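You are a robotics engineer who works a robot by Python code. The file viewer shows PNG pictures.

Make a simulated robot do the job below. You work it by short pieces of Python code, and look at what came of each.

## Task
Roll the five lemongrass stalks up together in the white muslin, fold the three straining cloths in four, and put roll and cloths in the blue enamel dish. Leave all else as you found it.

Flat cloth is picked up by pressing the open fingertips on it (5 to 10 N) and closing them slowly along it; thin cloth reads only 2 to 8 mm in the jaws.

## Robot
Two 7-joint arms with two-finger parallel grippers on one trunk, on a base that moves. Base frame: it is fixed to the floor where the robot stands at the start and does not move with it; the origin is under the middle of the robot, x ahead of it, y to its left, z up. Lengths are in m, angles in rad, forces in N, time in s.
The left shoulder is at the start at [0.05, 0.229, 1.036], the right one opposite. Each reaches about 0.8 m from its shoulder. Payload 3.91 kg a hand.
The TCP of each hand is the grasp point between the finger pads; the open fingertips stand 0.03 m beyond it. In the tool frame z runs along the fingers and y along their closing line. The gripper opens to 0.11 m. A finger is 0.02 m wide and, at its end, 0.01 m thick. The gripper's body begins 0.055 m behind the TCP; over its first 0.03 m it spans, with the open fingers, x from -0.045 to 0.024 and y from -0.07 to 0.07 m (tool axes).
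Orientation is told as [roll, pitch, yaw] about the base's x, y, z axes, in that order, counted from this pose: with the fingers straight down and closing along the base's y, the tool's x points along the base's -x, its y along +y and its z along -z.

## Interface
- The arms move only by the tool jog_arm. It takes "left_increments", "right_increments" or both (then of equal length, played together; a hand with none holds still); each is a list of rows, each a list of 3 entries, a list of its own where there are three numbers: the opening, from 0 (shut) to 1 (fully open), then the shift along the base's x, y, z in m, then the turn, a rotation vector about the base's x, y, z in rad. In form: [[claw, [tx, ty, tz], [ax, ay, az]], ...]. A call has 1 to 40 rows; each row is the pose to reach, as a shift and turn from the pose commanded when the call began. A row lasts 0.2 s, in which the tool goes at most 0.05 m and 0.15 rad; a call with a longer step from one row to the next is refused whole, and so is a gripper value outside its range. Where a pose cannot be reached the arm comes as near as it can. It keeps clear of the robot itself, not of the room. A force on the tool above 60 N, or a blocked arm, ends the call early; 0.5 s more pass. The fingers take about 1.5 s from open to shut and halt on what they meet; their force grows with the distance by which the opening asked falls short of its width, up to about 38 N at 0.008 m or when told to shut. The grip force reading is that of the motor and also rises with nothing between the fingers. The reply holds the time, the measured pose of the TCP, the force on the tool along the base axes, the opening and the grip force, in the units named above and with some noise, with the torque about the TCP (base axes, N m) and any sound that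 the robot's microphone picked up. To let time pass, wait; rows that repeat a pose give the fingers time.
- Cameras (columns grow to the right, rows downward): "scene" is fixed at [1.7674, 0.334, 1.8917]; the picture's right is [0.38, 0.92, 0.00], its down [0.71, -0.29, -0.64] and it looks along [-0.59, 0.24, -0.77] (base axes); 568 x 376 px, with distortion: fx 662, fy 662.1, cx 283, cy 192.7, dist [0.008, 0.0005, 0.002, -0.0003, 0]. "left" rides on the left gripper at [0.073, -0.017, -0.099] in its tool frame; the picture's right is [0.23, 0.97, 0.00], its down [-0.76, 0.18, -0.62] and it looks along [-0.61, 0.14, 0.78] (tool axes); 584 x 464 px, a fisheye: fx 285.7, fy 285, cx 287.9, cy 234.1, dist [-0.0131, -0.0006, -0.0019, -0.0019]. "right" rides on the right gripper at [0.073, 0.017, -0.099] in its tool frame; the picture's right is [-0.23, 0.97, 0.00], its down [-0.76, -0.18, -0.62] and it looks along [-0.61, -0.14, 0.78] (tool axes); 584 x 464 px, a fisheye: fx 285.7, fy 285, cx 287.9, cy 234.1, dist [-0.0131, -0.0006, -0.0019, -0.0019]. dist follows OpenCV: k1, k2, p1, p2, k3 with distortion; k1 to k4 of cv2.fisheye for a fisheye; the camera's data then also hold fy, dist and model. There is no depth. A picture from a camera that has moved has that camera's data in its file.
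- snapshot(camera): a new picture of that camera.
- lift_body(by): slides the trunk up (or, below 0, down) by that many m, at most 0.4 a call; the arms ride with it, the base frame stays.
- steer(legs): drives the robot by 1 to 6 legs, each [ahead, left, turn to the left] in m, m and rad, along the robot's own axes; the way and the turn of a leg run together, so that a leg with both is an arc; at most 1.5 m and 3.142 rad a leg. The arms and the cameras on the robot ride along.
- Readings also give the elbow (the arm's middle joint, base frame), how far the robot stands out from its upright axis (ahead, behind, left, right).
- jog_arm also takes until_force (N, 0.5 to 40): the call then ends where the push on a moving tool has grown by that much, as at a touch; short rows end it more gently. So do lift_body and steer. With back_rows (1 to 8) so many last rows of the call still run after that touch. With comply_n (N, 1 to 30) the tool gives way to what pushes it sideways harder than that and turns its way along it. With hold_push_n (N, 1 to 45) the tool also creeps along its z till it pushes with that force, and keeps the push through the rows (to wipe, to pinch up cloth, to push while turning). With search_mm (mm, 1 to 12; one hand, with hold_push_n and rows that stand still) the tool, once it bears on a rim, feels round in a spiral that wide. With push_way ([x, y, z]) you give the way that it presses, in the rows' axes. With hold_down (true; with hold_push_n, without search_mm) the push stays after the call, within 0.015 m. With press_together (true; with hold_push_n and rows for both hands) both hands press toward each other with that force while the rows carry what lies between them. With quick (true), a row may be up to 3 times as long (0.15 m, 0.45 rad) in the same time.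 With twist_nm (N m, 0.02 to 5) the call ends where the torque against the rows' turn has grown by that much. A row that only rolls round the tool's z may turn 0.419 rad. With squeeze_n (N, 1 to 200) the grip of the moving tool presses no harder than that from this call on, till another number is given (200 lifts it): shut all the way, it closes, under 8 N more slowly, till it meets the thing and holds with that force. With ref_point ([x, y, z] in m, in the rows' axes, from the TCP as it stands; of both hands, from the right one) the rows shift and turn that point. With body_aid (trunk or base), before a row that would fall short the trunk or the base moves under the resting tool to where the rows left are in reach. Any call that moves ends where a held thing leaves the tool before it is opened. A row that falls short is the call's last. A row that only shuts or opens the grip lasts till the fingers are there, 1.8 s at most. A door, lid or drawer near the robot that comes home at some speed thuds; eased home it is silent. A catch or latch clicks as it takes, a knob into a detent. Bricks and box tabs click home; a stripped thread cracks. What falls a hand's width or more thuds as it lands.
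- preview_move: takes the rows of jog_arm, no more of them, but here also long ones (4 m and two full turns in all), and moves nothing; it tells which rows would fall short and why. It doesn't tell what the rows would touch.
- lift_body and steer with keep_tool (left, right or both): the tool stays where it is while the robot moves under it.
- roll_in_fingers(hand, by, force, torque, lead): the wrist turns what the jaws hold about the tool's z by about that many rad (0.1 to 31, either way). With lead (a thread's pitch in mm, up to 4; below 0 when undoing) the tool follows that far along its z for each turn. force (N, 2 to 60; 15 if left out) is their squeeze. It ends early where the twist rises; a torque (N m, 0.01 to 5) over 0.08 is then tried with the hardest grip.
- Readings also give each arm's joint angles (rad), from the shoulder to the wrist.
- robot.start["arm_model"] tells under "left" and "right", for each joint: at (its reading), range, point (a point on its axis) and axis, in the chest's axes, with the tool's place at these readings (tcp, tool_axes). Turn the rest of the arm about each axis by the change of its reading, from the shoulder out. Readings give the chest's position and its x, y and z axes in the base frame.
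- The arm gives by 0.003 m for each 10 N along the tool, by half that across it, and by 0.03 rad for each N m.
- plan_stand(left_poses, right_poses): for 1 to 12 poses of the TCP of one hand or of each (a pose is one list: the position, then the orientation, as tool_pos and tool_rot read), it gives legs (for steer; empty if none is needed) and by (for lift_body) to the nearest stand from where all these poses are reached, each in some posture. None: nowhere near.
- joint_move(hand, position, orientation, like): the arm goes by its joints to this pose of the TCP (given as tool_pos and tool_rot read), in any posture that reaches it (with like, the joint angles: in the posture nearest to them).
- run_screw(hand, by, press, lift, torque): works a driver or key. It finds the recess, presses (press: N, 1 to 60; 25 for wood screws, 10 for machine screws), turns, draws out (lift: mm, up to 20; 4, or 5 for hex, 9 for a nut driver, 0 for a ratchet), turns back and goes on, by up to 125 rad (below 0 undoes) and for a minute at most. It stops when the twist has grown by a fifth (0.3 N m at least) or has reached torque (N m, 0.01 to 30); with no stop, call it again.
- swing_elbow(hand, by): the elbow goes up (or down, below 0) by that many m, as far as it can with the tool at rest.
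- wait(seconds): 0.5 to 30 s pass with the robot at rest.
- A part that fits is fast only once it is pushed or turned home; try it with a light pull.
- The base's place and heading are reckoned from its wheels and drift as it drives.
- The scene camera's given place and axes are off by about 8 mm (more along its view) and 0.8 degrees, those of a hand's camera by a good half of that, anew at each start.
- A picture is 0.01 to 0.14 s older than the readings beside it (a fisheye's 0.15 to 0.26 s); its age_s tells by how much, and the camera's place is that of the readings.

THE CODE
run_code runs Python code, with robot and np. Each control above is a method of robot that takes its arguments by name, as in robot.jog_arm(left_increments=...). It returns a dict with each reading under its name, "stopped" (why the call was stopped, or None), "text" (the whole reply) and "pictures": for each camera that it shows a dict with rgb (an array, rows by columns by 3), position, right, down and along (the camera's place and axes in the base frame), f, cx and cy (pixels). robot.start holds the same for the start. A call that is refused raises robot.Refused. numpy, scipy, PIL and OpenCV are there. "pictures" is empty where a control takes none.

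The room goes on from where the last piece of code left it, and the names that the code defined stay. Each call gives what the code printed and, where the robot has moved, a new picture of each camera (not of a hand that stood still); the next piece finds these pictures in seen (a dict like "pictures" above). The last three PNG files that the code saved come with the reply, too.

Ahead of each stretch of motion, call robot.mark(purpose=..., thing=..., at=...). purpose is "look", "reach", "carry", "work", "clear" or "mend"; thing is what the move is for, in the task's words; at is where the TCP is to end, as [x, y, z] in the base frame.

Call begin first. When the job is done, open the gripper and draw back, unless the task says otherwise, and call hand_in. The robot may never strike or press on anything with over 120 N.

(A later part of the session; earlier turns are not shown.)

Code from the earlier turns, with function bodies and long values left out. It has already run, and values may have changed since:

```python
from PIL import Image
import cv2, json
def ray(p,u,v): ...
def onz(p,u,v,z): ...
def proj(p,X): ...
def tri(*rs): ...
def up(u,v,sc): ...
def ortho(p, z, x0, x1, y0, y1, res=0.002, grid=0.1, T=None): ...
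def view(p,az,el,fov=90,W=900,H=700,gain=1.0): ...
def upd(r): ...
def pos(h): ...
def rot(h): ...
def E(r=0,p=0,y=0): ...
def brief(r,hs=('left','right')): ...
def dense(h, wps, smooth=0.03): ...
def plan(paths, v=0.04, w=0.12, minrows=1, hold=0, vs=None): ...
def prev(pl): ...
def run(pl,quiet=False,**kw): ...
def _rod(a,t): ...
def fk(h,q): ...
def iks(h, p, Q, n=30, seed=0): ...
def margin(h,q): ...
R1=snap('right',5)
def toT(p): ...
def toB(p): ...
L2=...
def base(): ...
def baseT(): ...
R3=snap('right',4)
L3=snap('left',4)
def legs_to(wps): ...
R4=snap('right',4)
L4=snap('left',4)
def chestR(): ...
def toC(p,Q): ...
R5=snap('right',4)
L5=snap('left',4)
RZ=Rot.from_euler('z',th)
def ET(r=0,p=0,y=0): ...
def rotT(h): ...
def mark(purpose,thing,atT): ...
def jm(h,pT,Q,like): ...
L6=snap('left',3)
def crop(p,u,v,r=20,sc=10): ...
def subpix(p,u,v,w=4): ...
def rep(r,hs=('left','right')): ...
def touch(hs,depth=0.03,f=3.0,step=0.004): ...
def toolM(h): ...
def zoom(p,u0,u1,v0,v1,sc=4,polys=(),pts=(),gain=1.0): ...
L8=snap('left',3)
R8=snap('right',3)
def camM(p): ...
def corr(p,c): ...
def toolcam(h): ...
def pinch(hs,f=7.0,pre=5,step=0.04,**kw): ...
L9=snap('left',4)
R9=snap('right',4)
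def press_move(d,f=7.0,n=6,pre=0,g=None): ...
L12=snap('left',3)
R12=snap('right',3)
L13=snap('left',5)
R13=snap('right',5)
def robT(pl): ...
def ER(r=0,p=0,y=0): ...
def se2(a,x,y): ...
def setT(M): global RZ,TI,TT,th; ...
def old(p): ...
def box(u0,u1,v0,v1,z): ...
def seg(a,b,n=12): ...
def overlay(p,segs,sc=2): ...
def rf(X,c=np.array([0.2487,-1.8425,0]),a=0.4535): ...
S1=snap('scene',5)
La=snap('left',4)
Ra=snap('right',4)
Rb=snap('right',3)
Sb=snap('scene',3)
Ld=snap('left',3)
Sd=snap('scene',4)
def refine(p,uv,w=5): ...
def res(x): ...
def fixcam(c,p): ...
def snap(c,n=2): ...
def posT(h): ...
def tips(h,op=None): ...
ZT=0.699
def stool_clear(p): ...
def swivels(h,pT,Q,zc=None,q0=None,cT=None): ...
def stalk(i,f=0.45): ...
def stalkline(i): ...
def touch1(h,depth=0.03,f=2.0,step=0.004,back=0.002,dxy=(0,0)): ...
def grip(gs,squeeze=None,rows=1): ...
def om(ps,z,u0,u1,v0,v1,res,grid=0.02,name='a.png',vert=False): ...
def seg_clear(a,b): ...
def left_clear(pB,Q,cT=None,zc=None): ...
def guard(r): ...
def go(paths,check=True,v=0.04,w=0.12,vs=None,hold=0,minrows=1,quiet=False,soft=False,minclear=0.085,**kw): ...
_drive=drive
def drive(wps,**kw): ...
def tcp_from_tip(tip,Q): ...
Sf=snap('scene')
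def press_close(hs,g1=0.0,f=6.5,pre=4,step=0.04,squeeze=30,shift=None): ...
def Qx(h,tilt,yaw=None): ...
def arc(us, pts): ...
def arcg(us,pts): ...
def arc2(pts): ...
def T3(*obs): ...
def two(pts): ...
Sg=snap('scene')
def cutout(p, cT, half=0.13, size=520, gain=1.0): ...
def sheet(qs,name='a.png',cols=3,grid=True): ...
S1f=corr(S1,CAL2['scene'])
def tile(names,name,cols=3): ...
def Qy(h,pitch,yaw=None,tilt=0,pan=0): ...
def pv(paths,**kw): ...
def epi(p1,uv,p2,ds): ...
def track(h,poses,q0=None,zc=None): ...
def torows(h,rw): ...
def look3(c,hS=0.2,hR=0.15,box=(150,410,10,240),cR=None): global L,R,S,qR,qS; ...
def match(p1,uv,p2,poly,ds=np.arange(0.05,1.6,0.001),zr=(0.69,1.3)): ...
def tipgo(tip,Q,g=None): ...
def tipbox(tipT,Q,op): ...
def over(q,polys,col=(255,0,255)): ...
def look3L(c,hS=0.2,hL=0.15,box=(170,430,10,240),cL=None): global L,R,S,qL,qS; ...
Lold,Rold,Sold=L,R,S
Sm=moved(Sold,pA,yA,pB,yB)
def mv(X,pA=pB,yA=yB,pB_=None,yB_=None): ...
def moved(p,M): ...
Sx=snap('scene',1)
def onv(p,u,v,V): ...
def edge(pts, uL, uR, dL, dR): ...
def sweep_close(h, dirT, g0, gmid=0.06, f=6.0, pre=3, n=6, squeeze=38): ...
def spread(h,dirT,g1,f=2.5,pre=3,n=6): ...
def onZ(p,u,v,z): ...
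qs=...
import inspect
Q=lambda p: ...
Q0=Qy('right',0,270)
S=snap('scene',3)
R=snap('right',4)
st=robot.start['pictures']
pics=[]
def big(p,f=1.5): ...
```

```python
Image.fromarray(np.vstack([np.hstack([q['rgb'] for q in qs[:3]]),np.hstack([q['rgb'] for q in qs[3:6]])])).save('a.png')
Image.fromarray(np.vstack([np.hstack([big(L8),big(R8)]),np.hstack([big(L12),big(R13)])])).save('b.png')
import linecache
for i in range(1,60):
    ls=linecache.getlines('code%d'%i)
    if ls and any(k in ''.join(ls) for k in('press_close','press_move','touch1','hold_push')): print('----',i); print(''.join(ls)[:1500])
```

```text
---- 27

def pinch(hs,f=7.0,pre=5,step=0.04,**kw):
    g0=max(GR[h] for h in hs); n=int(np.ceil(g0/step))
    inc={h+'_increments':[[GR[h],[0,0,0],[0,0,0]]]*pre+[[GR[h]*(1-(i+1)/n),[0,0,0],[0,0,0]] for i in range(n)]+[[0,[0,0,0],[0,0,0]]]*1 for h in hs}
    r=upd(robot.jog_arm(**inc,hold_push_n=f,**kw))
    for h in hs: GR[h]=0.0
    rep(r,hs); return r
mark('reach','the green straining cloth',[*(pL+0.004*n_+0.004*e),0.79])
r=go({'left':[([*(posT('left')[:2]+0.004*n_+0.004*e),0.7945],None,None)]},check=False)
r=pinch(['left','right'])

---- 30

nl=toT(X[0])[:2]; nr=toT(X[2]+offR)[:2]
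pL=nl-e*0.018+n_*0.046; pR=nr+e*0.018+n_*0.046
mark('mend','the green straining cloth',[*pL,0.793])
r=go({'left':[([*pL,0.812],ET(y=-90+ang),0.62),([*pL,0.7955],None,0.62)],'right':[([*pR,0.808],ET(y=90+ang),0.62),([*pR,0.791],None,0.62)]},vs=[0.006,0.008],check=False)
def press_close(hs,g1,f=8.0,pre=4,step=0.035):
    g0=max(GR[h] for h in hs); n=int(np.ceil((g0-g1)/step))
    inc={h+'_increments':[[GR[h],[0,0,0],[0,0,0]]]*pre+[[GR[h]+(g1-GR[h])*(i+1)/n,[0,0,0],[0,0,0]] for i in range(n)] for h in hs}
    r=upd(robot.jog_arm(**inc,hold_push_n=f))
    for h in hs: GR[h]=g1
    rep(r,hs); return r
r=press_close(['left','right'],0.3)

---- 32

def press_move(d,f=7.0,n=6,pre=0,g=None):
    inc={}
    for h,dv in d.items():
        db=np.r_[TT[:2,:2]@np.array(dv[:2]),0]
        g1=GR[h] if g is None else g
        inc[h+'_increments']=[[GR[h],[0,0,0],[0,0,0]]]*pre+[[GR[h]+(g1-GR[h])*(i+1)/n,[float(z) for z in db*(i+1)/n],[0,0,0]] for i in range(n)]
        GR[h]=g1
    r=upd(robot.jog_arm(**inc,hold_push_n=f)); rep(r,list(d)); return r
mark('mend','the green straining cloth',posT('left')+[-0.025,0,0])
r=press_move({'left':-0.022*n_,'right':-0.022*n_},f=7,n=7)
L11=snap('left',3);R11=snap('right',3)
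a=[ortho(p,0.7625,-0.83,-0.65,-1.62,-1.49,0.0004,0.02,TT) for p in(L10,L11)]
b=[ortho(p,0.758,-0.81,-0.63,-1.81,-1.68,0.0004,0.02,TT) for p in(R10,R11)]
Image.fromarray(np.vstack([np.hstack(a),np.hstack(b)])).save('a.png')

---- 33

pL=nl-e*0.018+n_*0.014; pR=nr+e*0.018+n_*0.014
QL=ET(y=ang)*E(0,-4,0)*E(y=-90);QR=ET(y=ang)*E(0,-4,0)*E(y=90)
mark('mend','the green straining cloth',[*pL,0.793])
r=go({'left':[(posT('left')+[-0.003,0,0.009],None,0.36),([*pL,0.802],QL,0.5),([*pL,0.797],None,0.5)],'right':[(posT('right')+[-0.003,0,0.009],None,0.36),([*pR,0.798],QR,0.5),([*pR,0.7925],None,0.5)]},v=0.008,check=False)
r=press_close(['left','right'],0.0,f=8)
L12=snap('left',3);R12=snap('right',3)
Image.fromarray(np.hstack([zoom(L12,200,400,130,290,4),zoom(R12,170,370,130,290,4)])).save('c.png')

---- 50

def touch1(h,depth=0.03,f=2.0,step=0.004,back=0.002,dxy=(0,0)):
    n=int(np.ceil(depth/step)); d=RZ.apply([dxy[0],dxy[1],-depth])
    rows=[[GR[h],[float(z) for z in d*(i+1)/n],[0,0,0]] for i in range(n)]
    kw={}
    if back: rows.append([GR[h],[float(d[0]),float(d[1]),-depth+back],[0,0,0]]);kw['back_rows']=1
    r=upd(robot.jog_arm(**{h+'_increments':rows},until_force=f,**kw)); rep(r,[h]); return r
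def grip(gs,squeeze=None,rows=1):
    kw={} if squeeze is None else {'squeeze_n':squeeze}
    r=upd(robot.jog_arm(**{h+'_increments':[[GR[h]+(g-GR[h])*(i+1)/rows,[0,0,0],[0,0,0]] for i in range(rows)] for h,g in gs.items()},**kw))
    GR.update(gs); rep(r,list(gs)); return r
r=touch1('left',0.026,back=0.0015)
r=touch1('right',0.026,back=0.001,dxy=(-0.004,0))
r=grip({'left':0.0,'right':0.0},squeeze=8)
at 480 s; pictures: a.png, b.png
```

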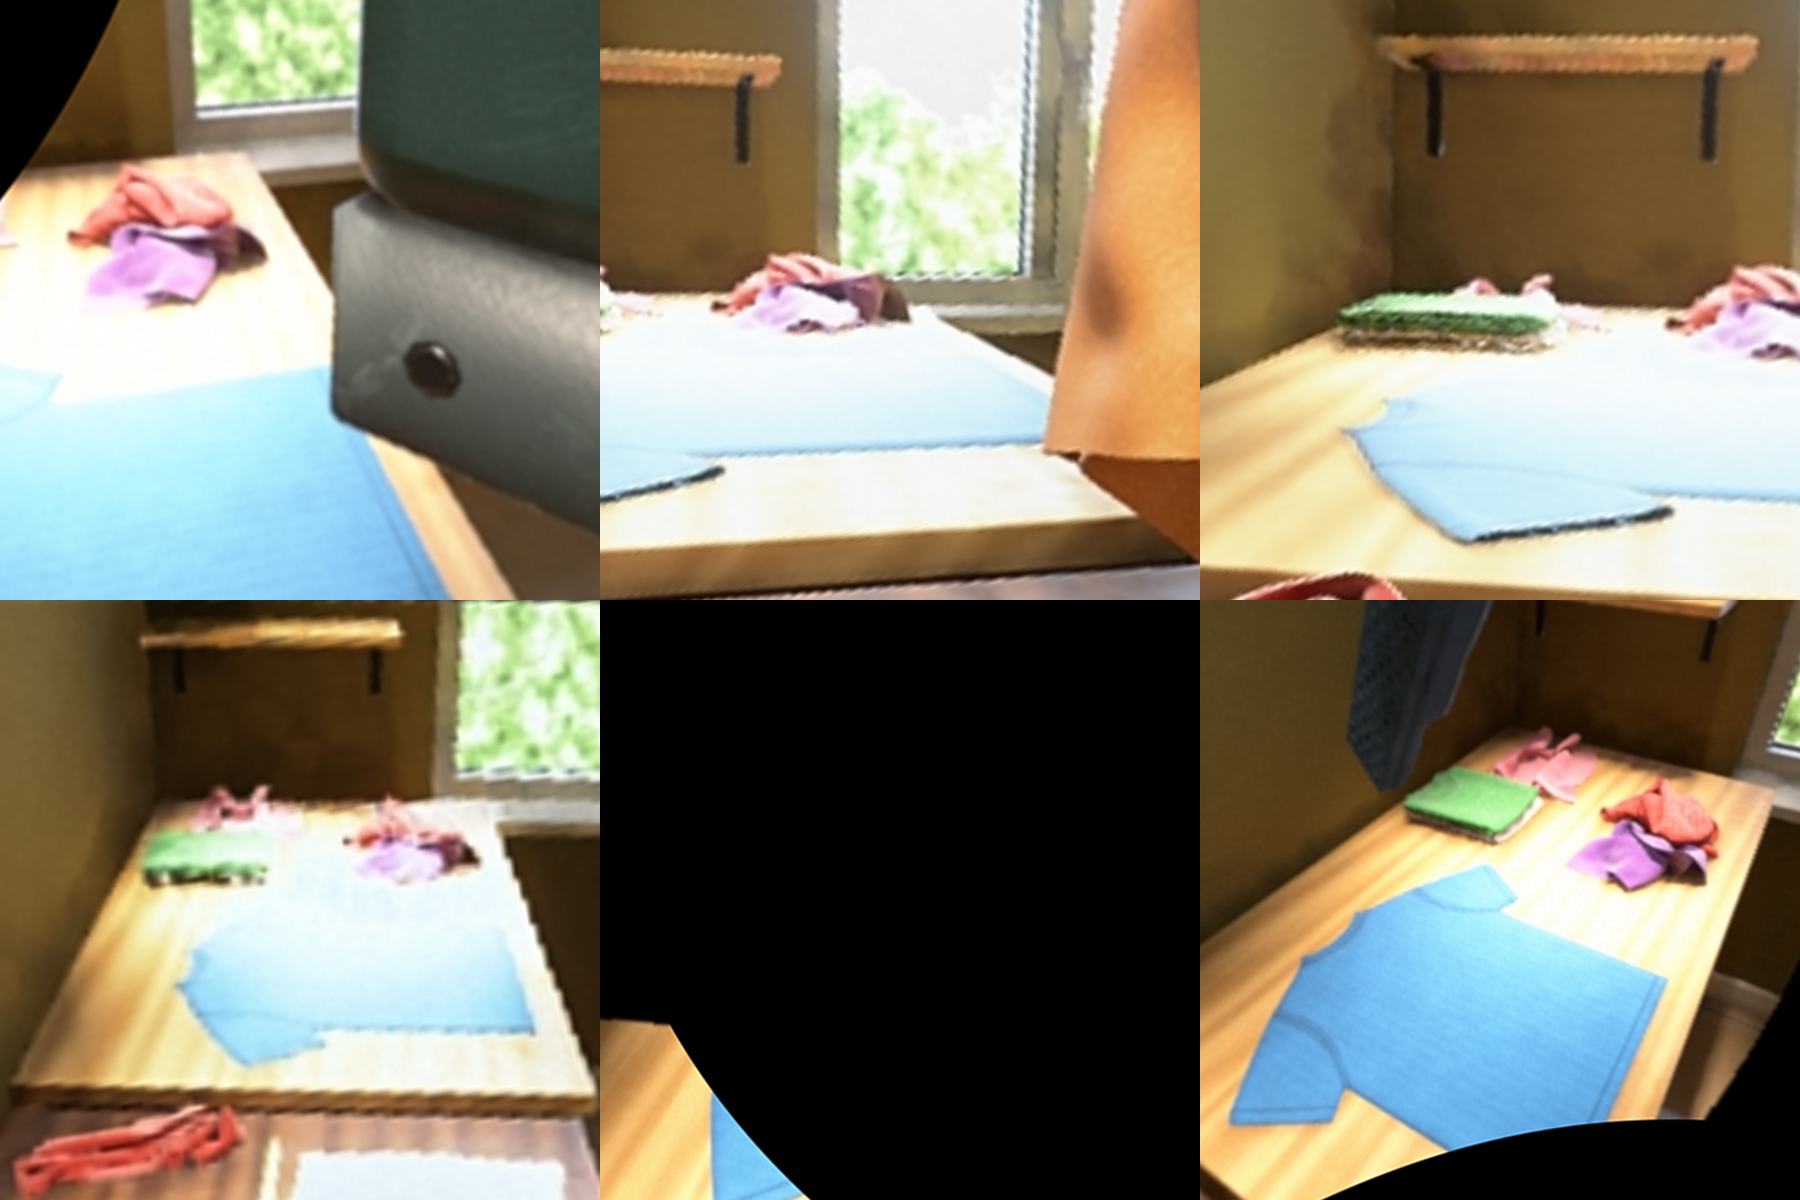

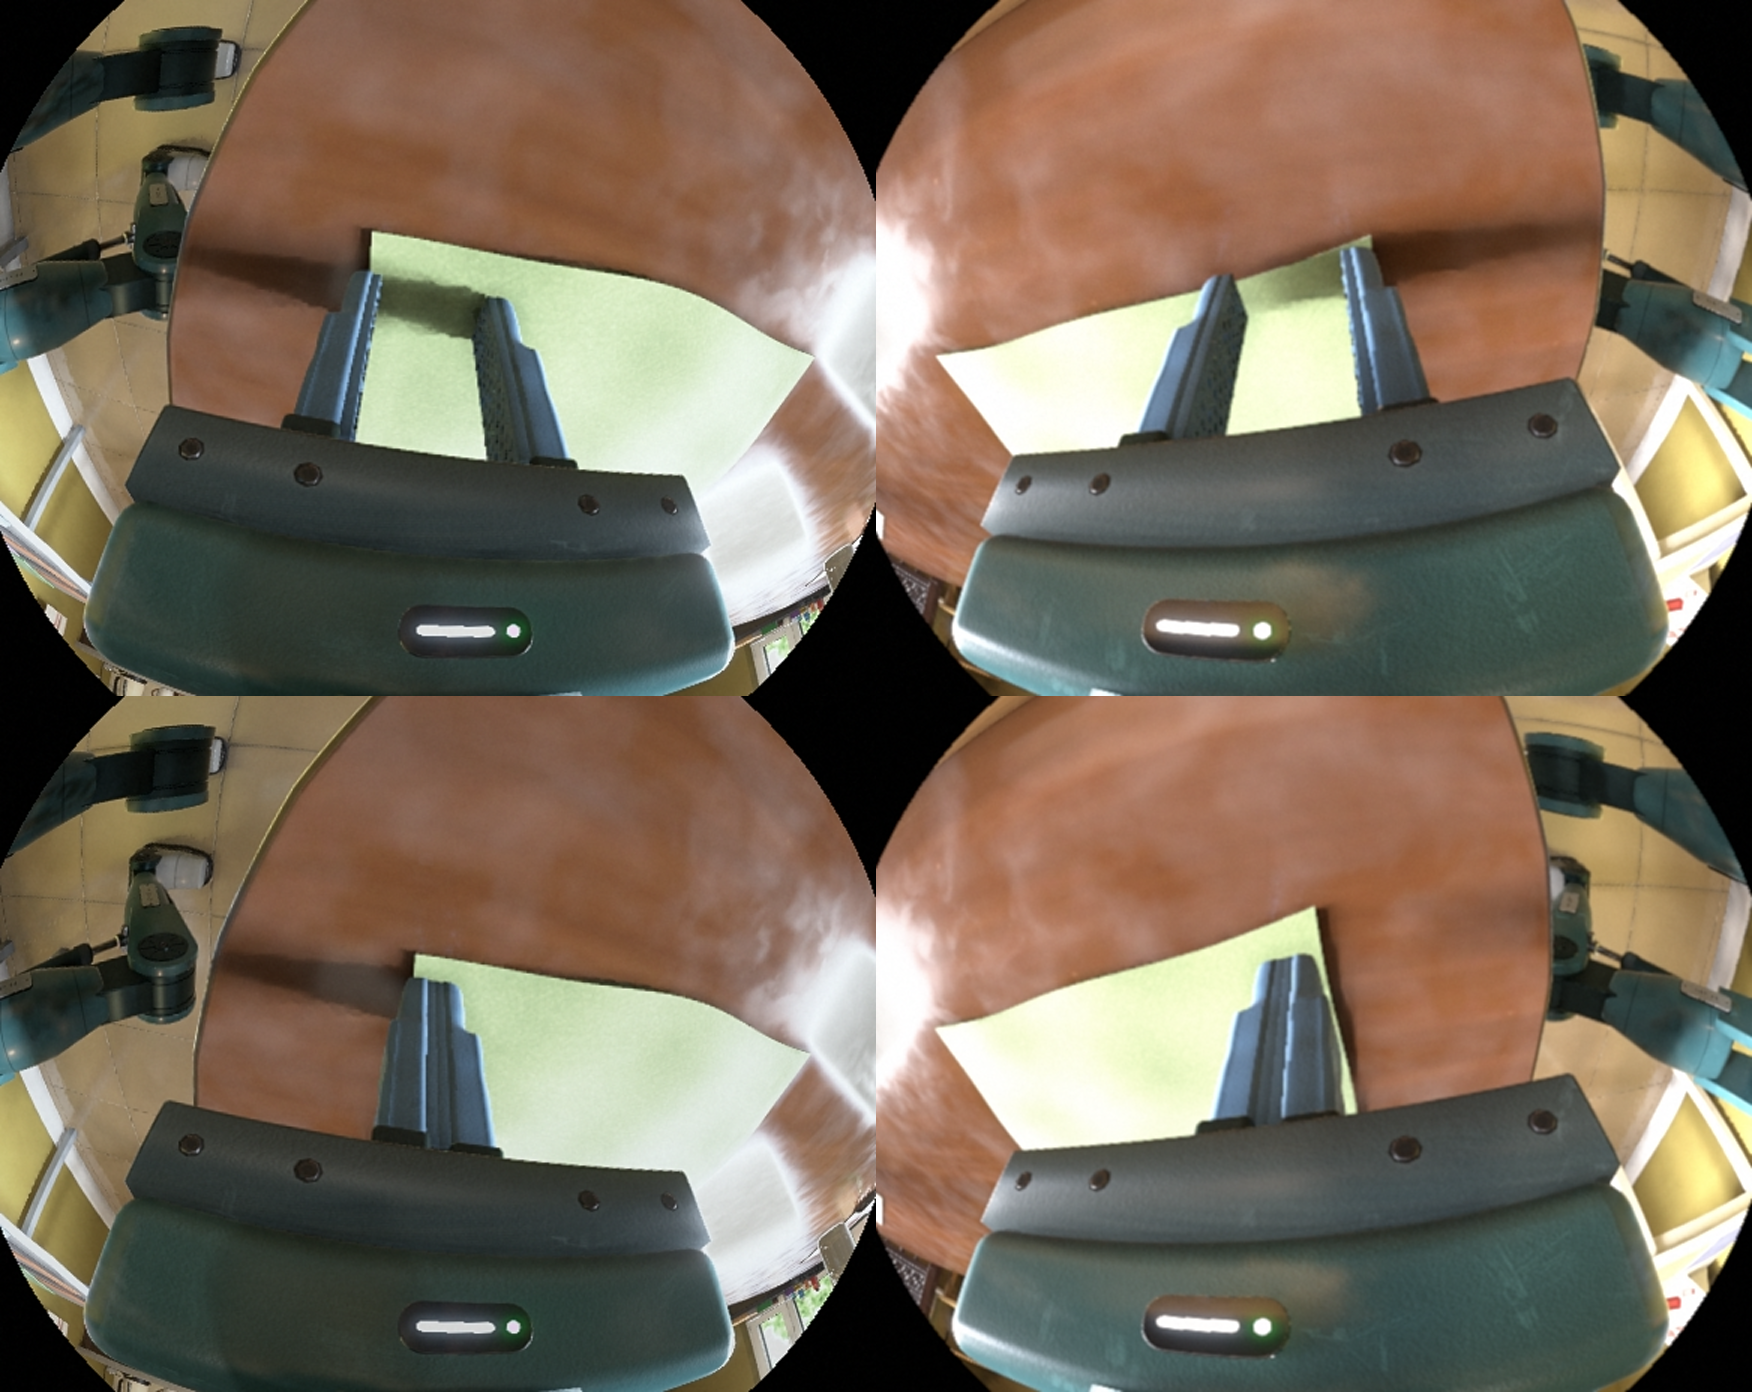

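```python
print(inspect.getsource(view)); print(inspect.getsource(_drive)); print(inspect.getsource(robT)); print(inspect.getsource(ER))
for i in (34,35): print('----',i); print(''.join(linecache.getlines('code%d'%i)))
Image.fromarray(view(L5,25,-25,80,1400,1000,1.2)).save('a.png')
Image.fromarray(view(R1,-85,-10,130,1800,700,1.1)).save('b.png')
Image.fromarray(view(L4,-70,-18,130,1800,700,1.1)).save('c.png')
```

```text
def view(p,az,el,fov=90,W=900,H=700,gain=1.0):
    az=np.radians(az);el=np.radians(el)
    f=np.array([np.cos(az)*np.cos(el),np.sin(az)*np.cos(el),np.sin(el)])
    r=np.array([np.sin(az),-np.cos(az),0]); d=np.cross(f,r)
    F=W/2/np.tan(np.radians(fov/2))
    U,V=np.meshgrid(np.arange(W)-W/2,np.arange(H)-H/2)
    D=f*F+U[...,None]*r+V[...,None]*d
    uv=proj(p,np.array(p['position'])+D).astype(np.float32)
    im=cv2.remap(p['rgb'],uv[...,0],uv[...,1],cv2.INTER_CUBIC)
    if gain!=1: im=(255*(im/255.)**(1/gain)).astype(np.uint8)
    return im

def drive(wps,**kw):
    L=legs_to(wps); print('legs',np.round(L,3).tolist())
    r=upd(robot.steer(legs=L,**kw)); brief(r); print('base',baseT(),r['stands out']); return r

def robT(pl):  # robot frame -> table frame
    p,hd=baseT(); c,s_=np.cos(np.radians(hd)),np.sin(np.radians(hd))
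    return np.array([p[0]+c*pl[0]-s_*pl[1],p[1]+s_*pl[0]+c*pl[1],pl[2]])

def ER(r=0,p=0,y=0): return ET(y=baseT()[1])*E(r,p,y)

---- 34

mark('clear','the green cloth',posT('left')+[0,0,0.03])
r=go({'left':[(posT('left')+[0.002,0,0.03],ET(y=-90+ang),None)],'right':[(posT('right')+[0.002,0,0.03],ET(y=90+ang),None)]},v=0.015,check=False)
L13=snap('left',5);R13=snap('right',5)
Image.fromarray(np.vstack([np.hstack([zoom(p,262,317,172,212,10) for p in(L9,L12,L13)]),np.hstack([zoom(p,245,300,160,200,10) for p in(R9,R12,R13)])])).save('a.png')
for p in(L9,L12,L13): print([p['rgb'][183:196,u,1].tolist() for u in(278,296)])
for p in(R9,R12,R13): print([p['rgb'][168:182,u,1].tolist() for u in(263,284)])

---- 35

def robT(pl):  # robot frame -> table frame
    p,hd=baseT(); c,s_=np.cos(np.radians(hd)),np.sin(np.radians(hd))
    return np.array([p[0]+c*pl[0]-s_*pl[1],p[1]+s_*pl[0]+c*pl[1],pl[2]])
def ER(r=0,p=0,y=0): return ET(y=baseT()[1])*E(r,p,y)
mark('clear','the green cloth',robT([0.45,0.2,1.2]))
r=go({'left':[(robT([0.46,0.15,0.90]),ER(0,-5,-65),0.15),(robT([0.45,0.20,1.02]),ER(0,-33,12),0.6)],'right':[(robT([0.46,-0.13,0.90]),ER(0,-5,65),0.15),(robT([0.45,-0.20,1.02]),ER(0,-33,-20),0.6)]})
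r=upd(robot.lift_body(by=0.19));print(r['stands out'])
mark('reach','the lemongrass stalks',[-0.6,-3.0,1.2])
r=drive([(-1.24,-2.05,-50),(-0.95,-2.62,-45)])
at 480 s; pictures: a.png, b.png, c.png
```

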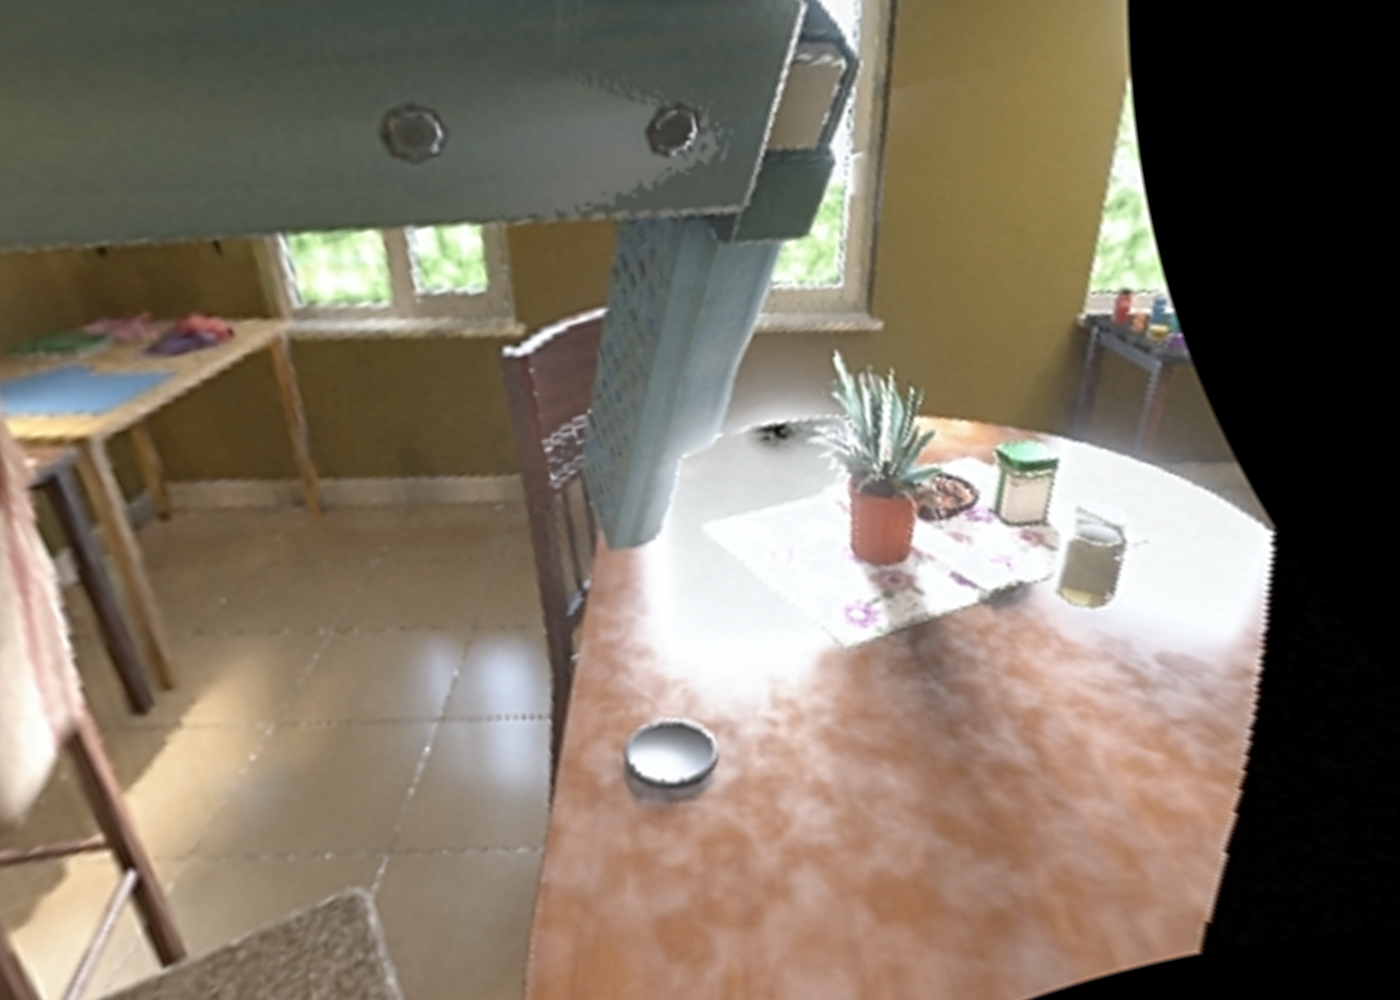

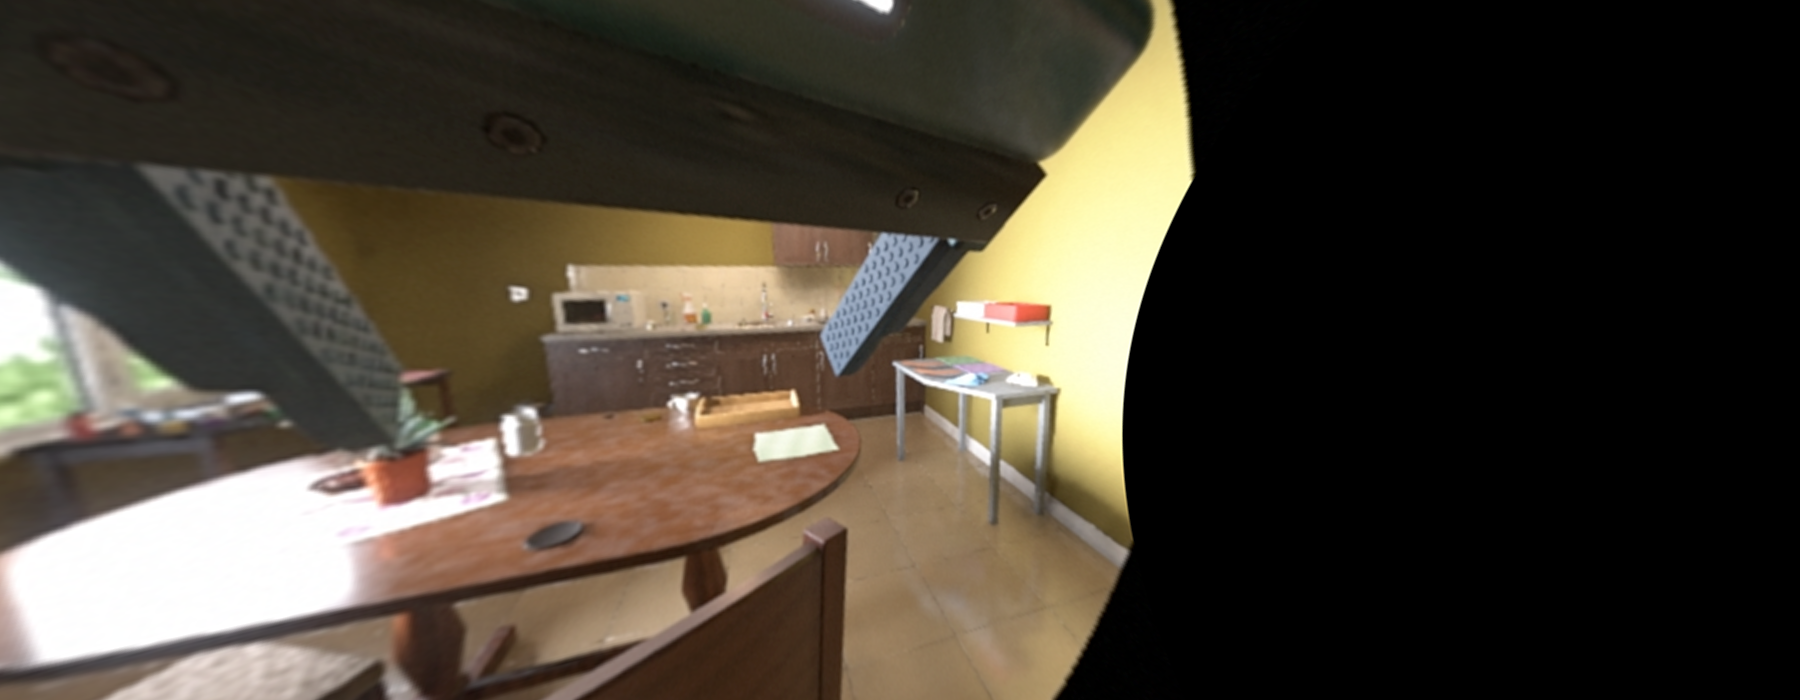

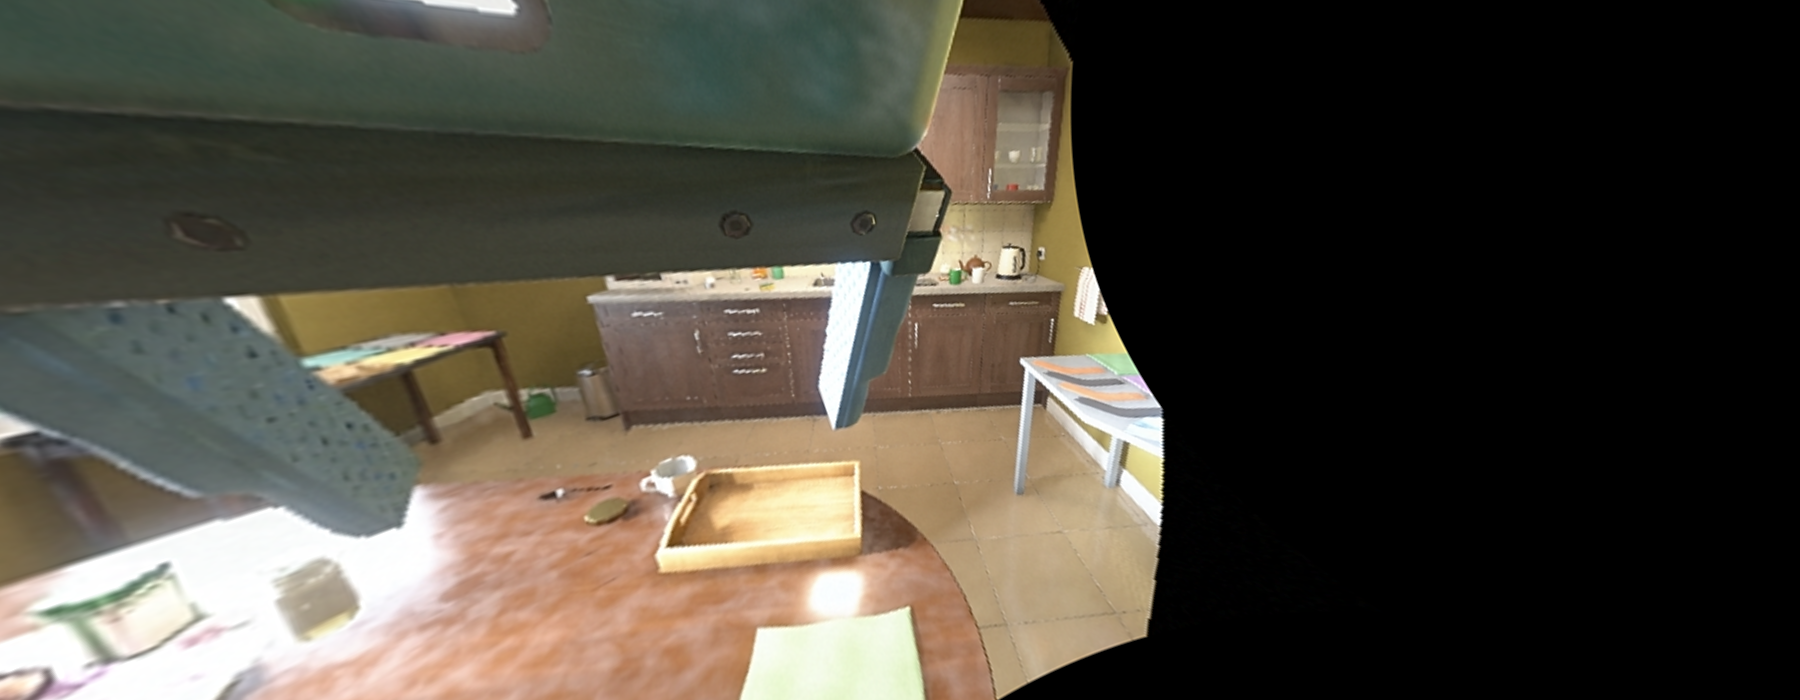

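```python
Image.fromarray(view(L5,70,-22,80,1400,1000,1.3)).save('a.png')
Image.fromarray(np.hstack([view(R4,-135,-25,60,900,700,1.0),view(R3,-165,-30,75,900,700,1.0)])).save('b.png')
Image.fromarray(np.hstack([zoom(L6,230,440,70,250,4),zoom(Ld,20,230,40,220,4)])).save('c.png')
```

```text
at 480 s; pictures: a.png, b.png, c.png
```

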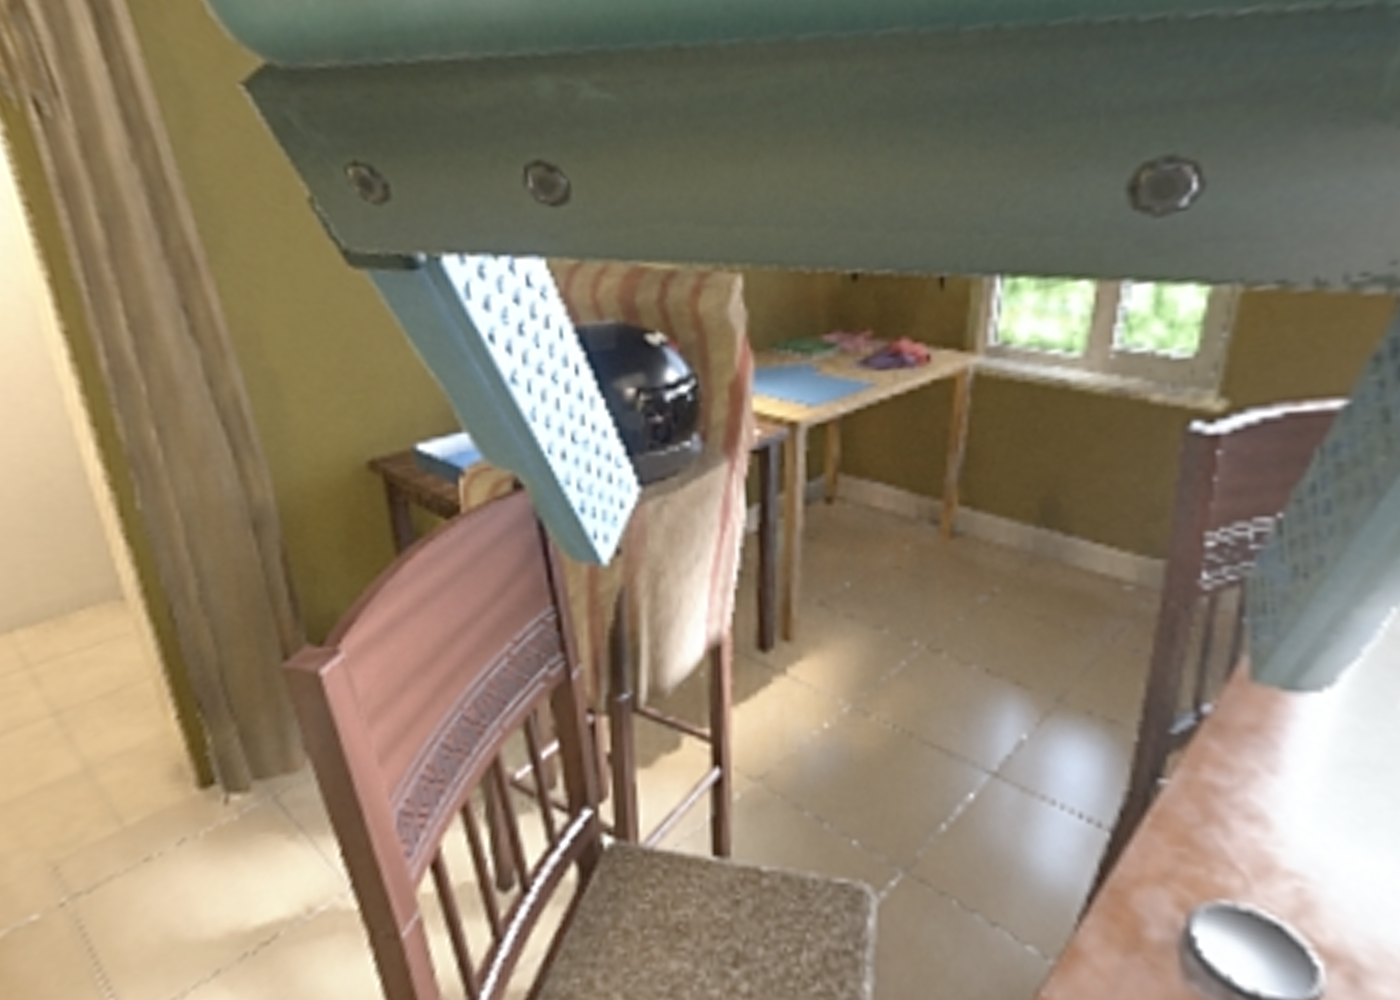

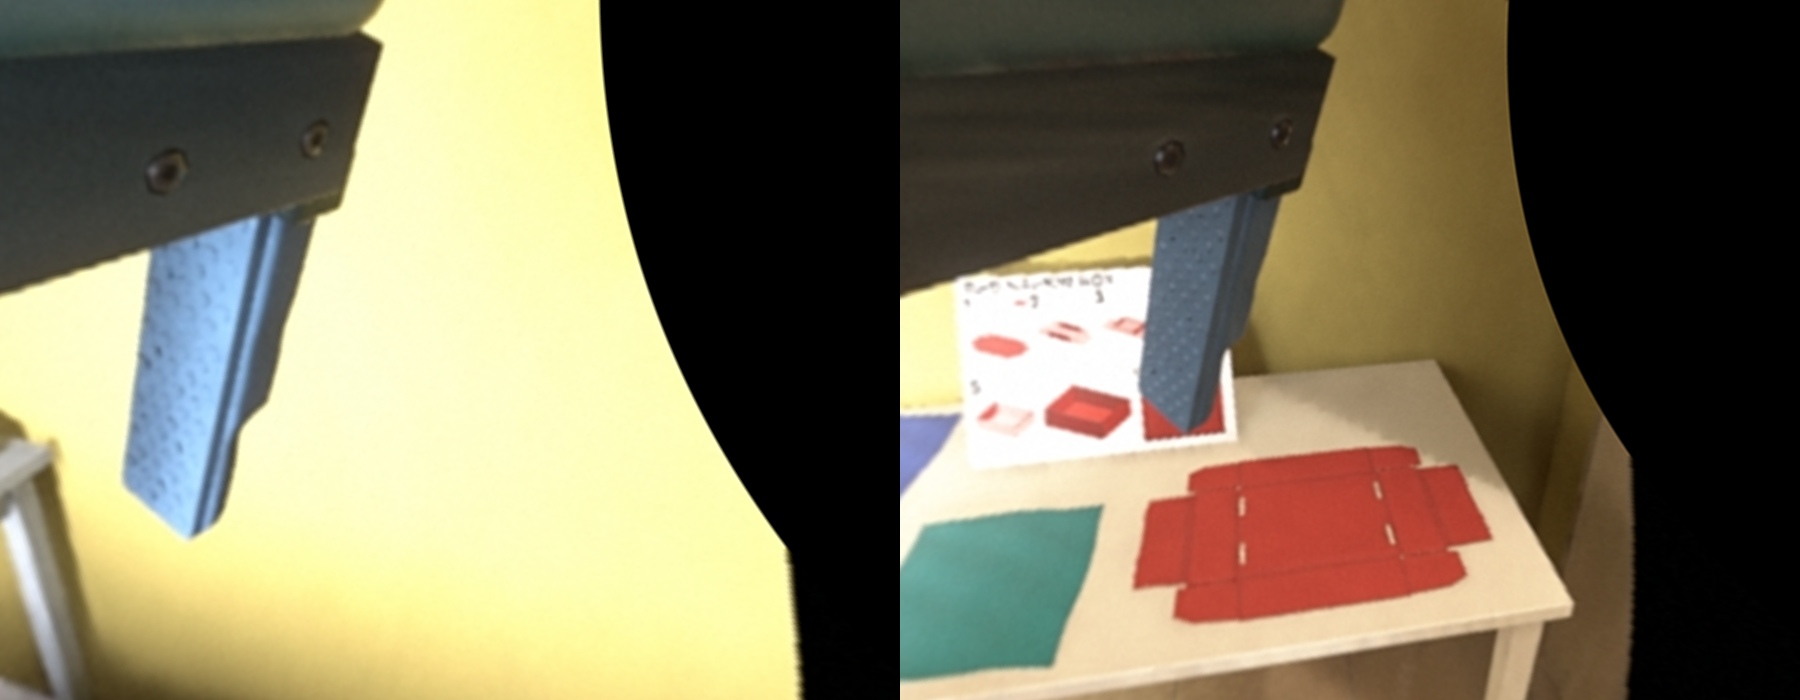

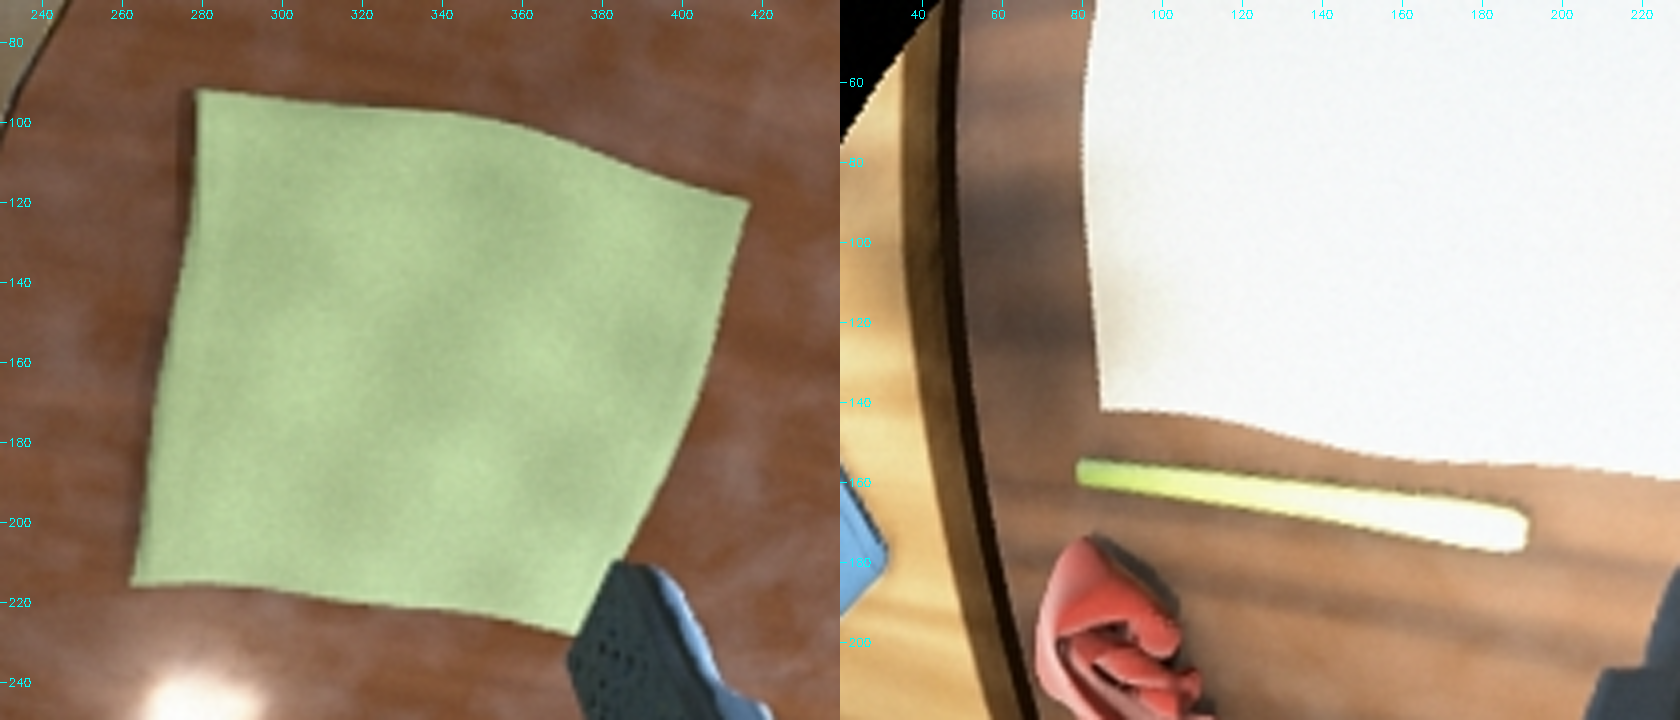

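```python
def stretch(im,lo=None,hi=None,sig=1.5):
    g=cv2.GaussianBlur(im.astype(np.float32).mean(2),(0,0),sig)
    return g
g=stretch(st['scene']['rgb'])
m=np.median(g[300:360,280:360]); 
a=np.clip((g[240:376,210:430]-m)*14+128,0,255).astype(np.uint8)
g2=stretch(Sd['rgb']); 
g3=stretch(L6['rgb']); m3=np.median(g3[120:200,290:380])
b=np.clip((g3[90:226,230:450]-m3)*14+128,0,255).astype(np.uint8)
g4=stretch(S1['rgb']); m4=np.median(g4[300:360,280:360])
c=np.clip((g4[240:376,210:430]-m4)*14+128,0,255).astype(np.uint8)
Image.fromarray(cv2.resize(np.hstack([a,c,b]),None,fx=2.7,fy=2.7)).save('a.png')
Image.fromarray(np.vstack([np.hstack([zoom(p,262,317,172,212,10) for p in(L9,L12,L13)]),np.hstack([zoom(p,245,300,160,200,10) for p in(R9,R12,R13)])])).save('b.png')
Image.fromarray(np.hstack([zoom(R4,190,380,210,300,5),zoom(L6,0,100,250,340,5)])).save('c.png')
```

```text
at 480 s; pictures: a.png, b.png, c.png
```

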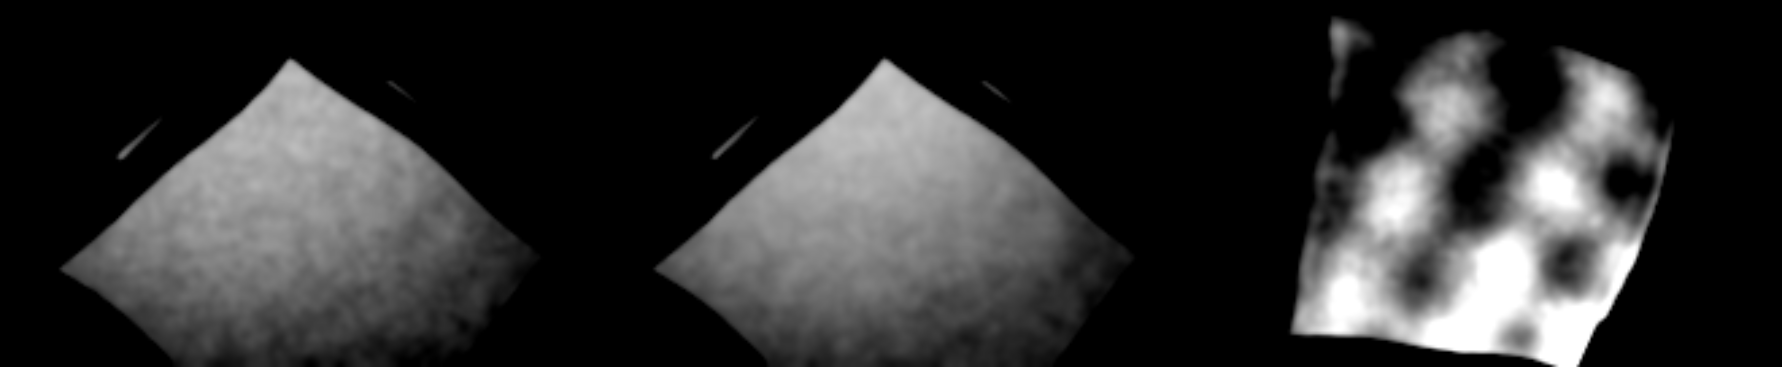

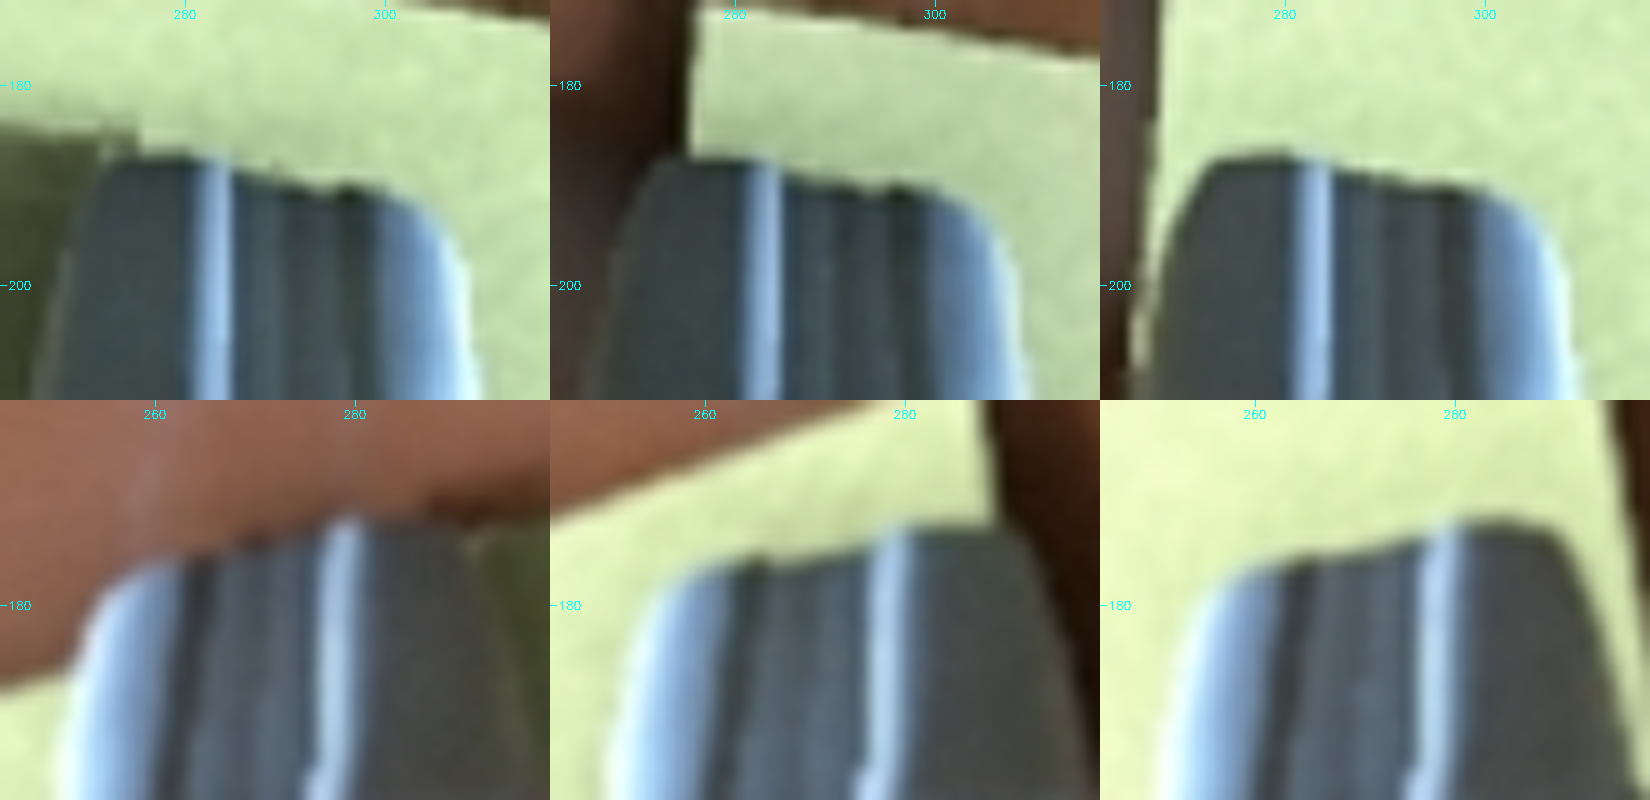

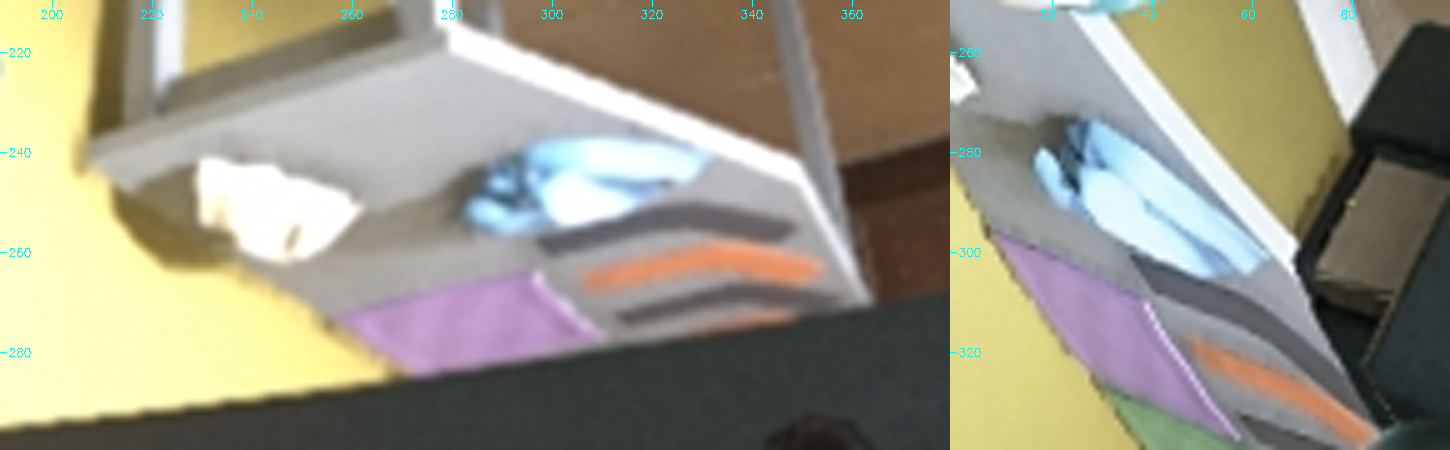

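```python
Snow=snap('scene',8)
seq=[('S0',st['scene']),('S1',S1),('Sb',Sb),('Sd',Sd),('Sf',Sf),('Sg',Sg),('S1f',S1f),('Sm',Sm),('Sx',Sx),('Sold',Sold),('now',Snow)]
def cr(p,u0,u1,v0,v1,sc,t):
    im=np.ascontiguousarray(cv2.resize(p['rgb'][v0:v1,u0:u1],None,fx=sc,fy=sc,interpolation=cv2.INTER_CUBIC)); cv2.putText(im,t,(5,15),0,.5,(255,255,0),1); return im
Image.fromarray(np.vstack([np.hstack([cr(p,230,335,150,225,3,n) for n,p in seq[:6]]),np.hstack([cr(p,410,515,222,327,3,n) for n,p in seq[:6]])])).save('a.png')
Image.fromarray(np.vstack([np.hstack([cr(p,200,500,130,340,2,n) for n,p in seq[i:i+3]]) for i in (5,8)])).save('b.png')
for n,p in seq: print(n,{k:v for k,v in p.get('raw',p).items() if k in('age_s','time','clock')})
```

```text
S0 {'age_s': 0.087}
S1 {'age_s': 0.095}
Sb {'age_s': 0.068}
Sd {'age_s': 0.088}
Sf {'age_s': 0.076}
Sg {'age_s': 0.068}
S1f {'age_s': 0.095}
Sm {'age_s': 0.083}
Sx {'age_s': 0.077}
Sold {'age_s': 0.083}
now {'age_s': 0.093}
at 480 s; pictures: a.png, b.png
```

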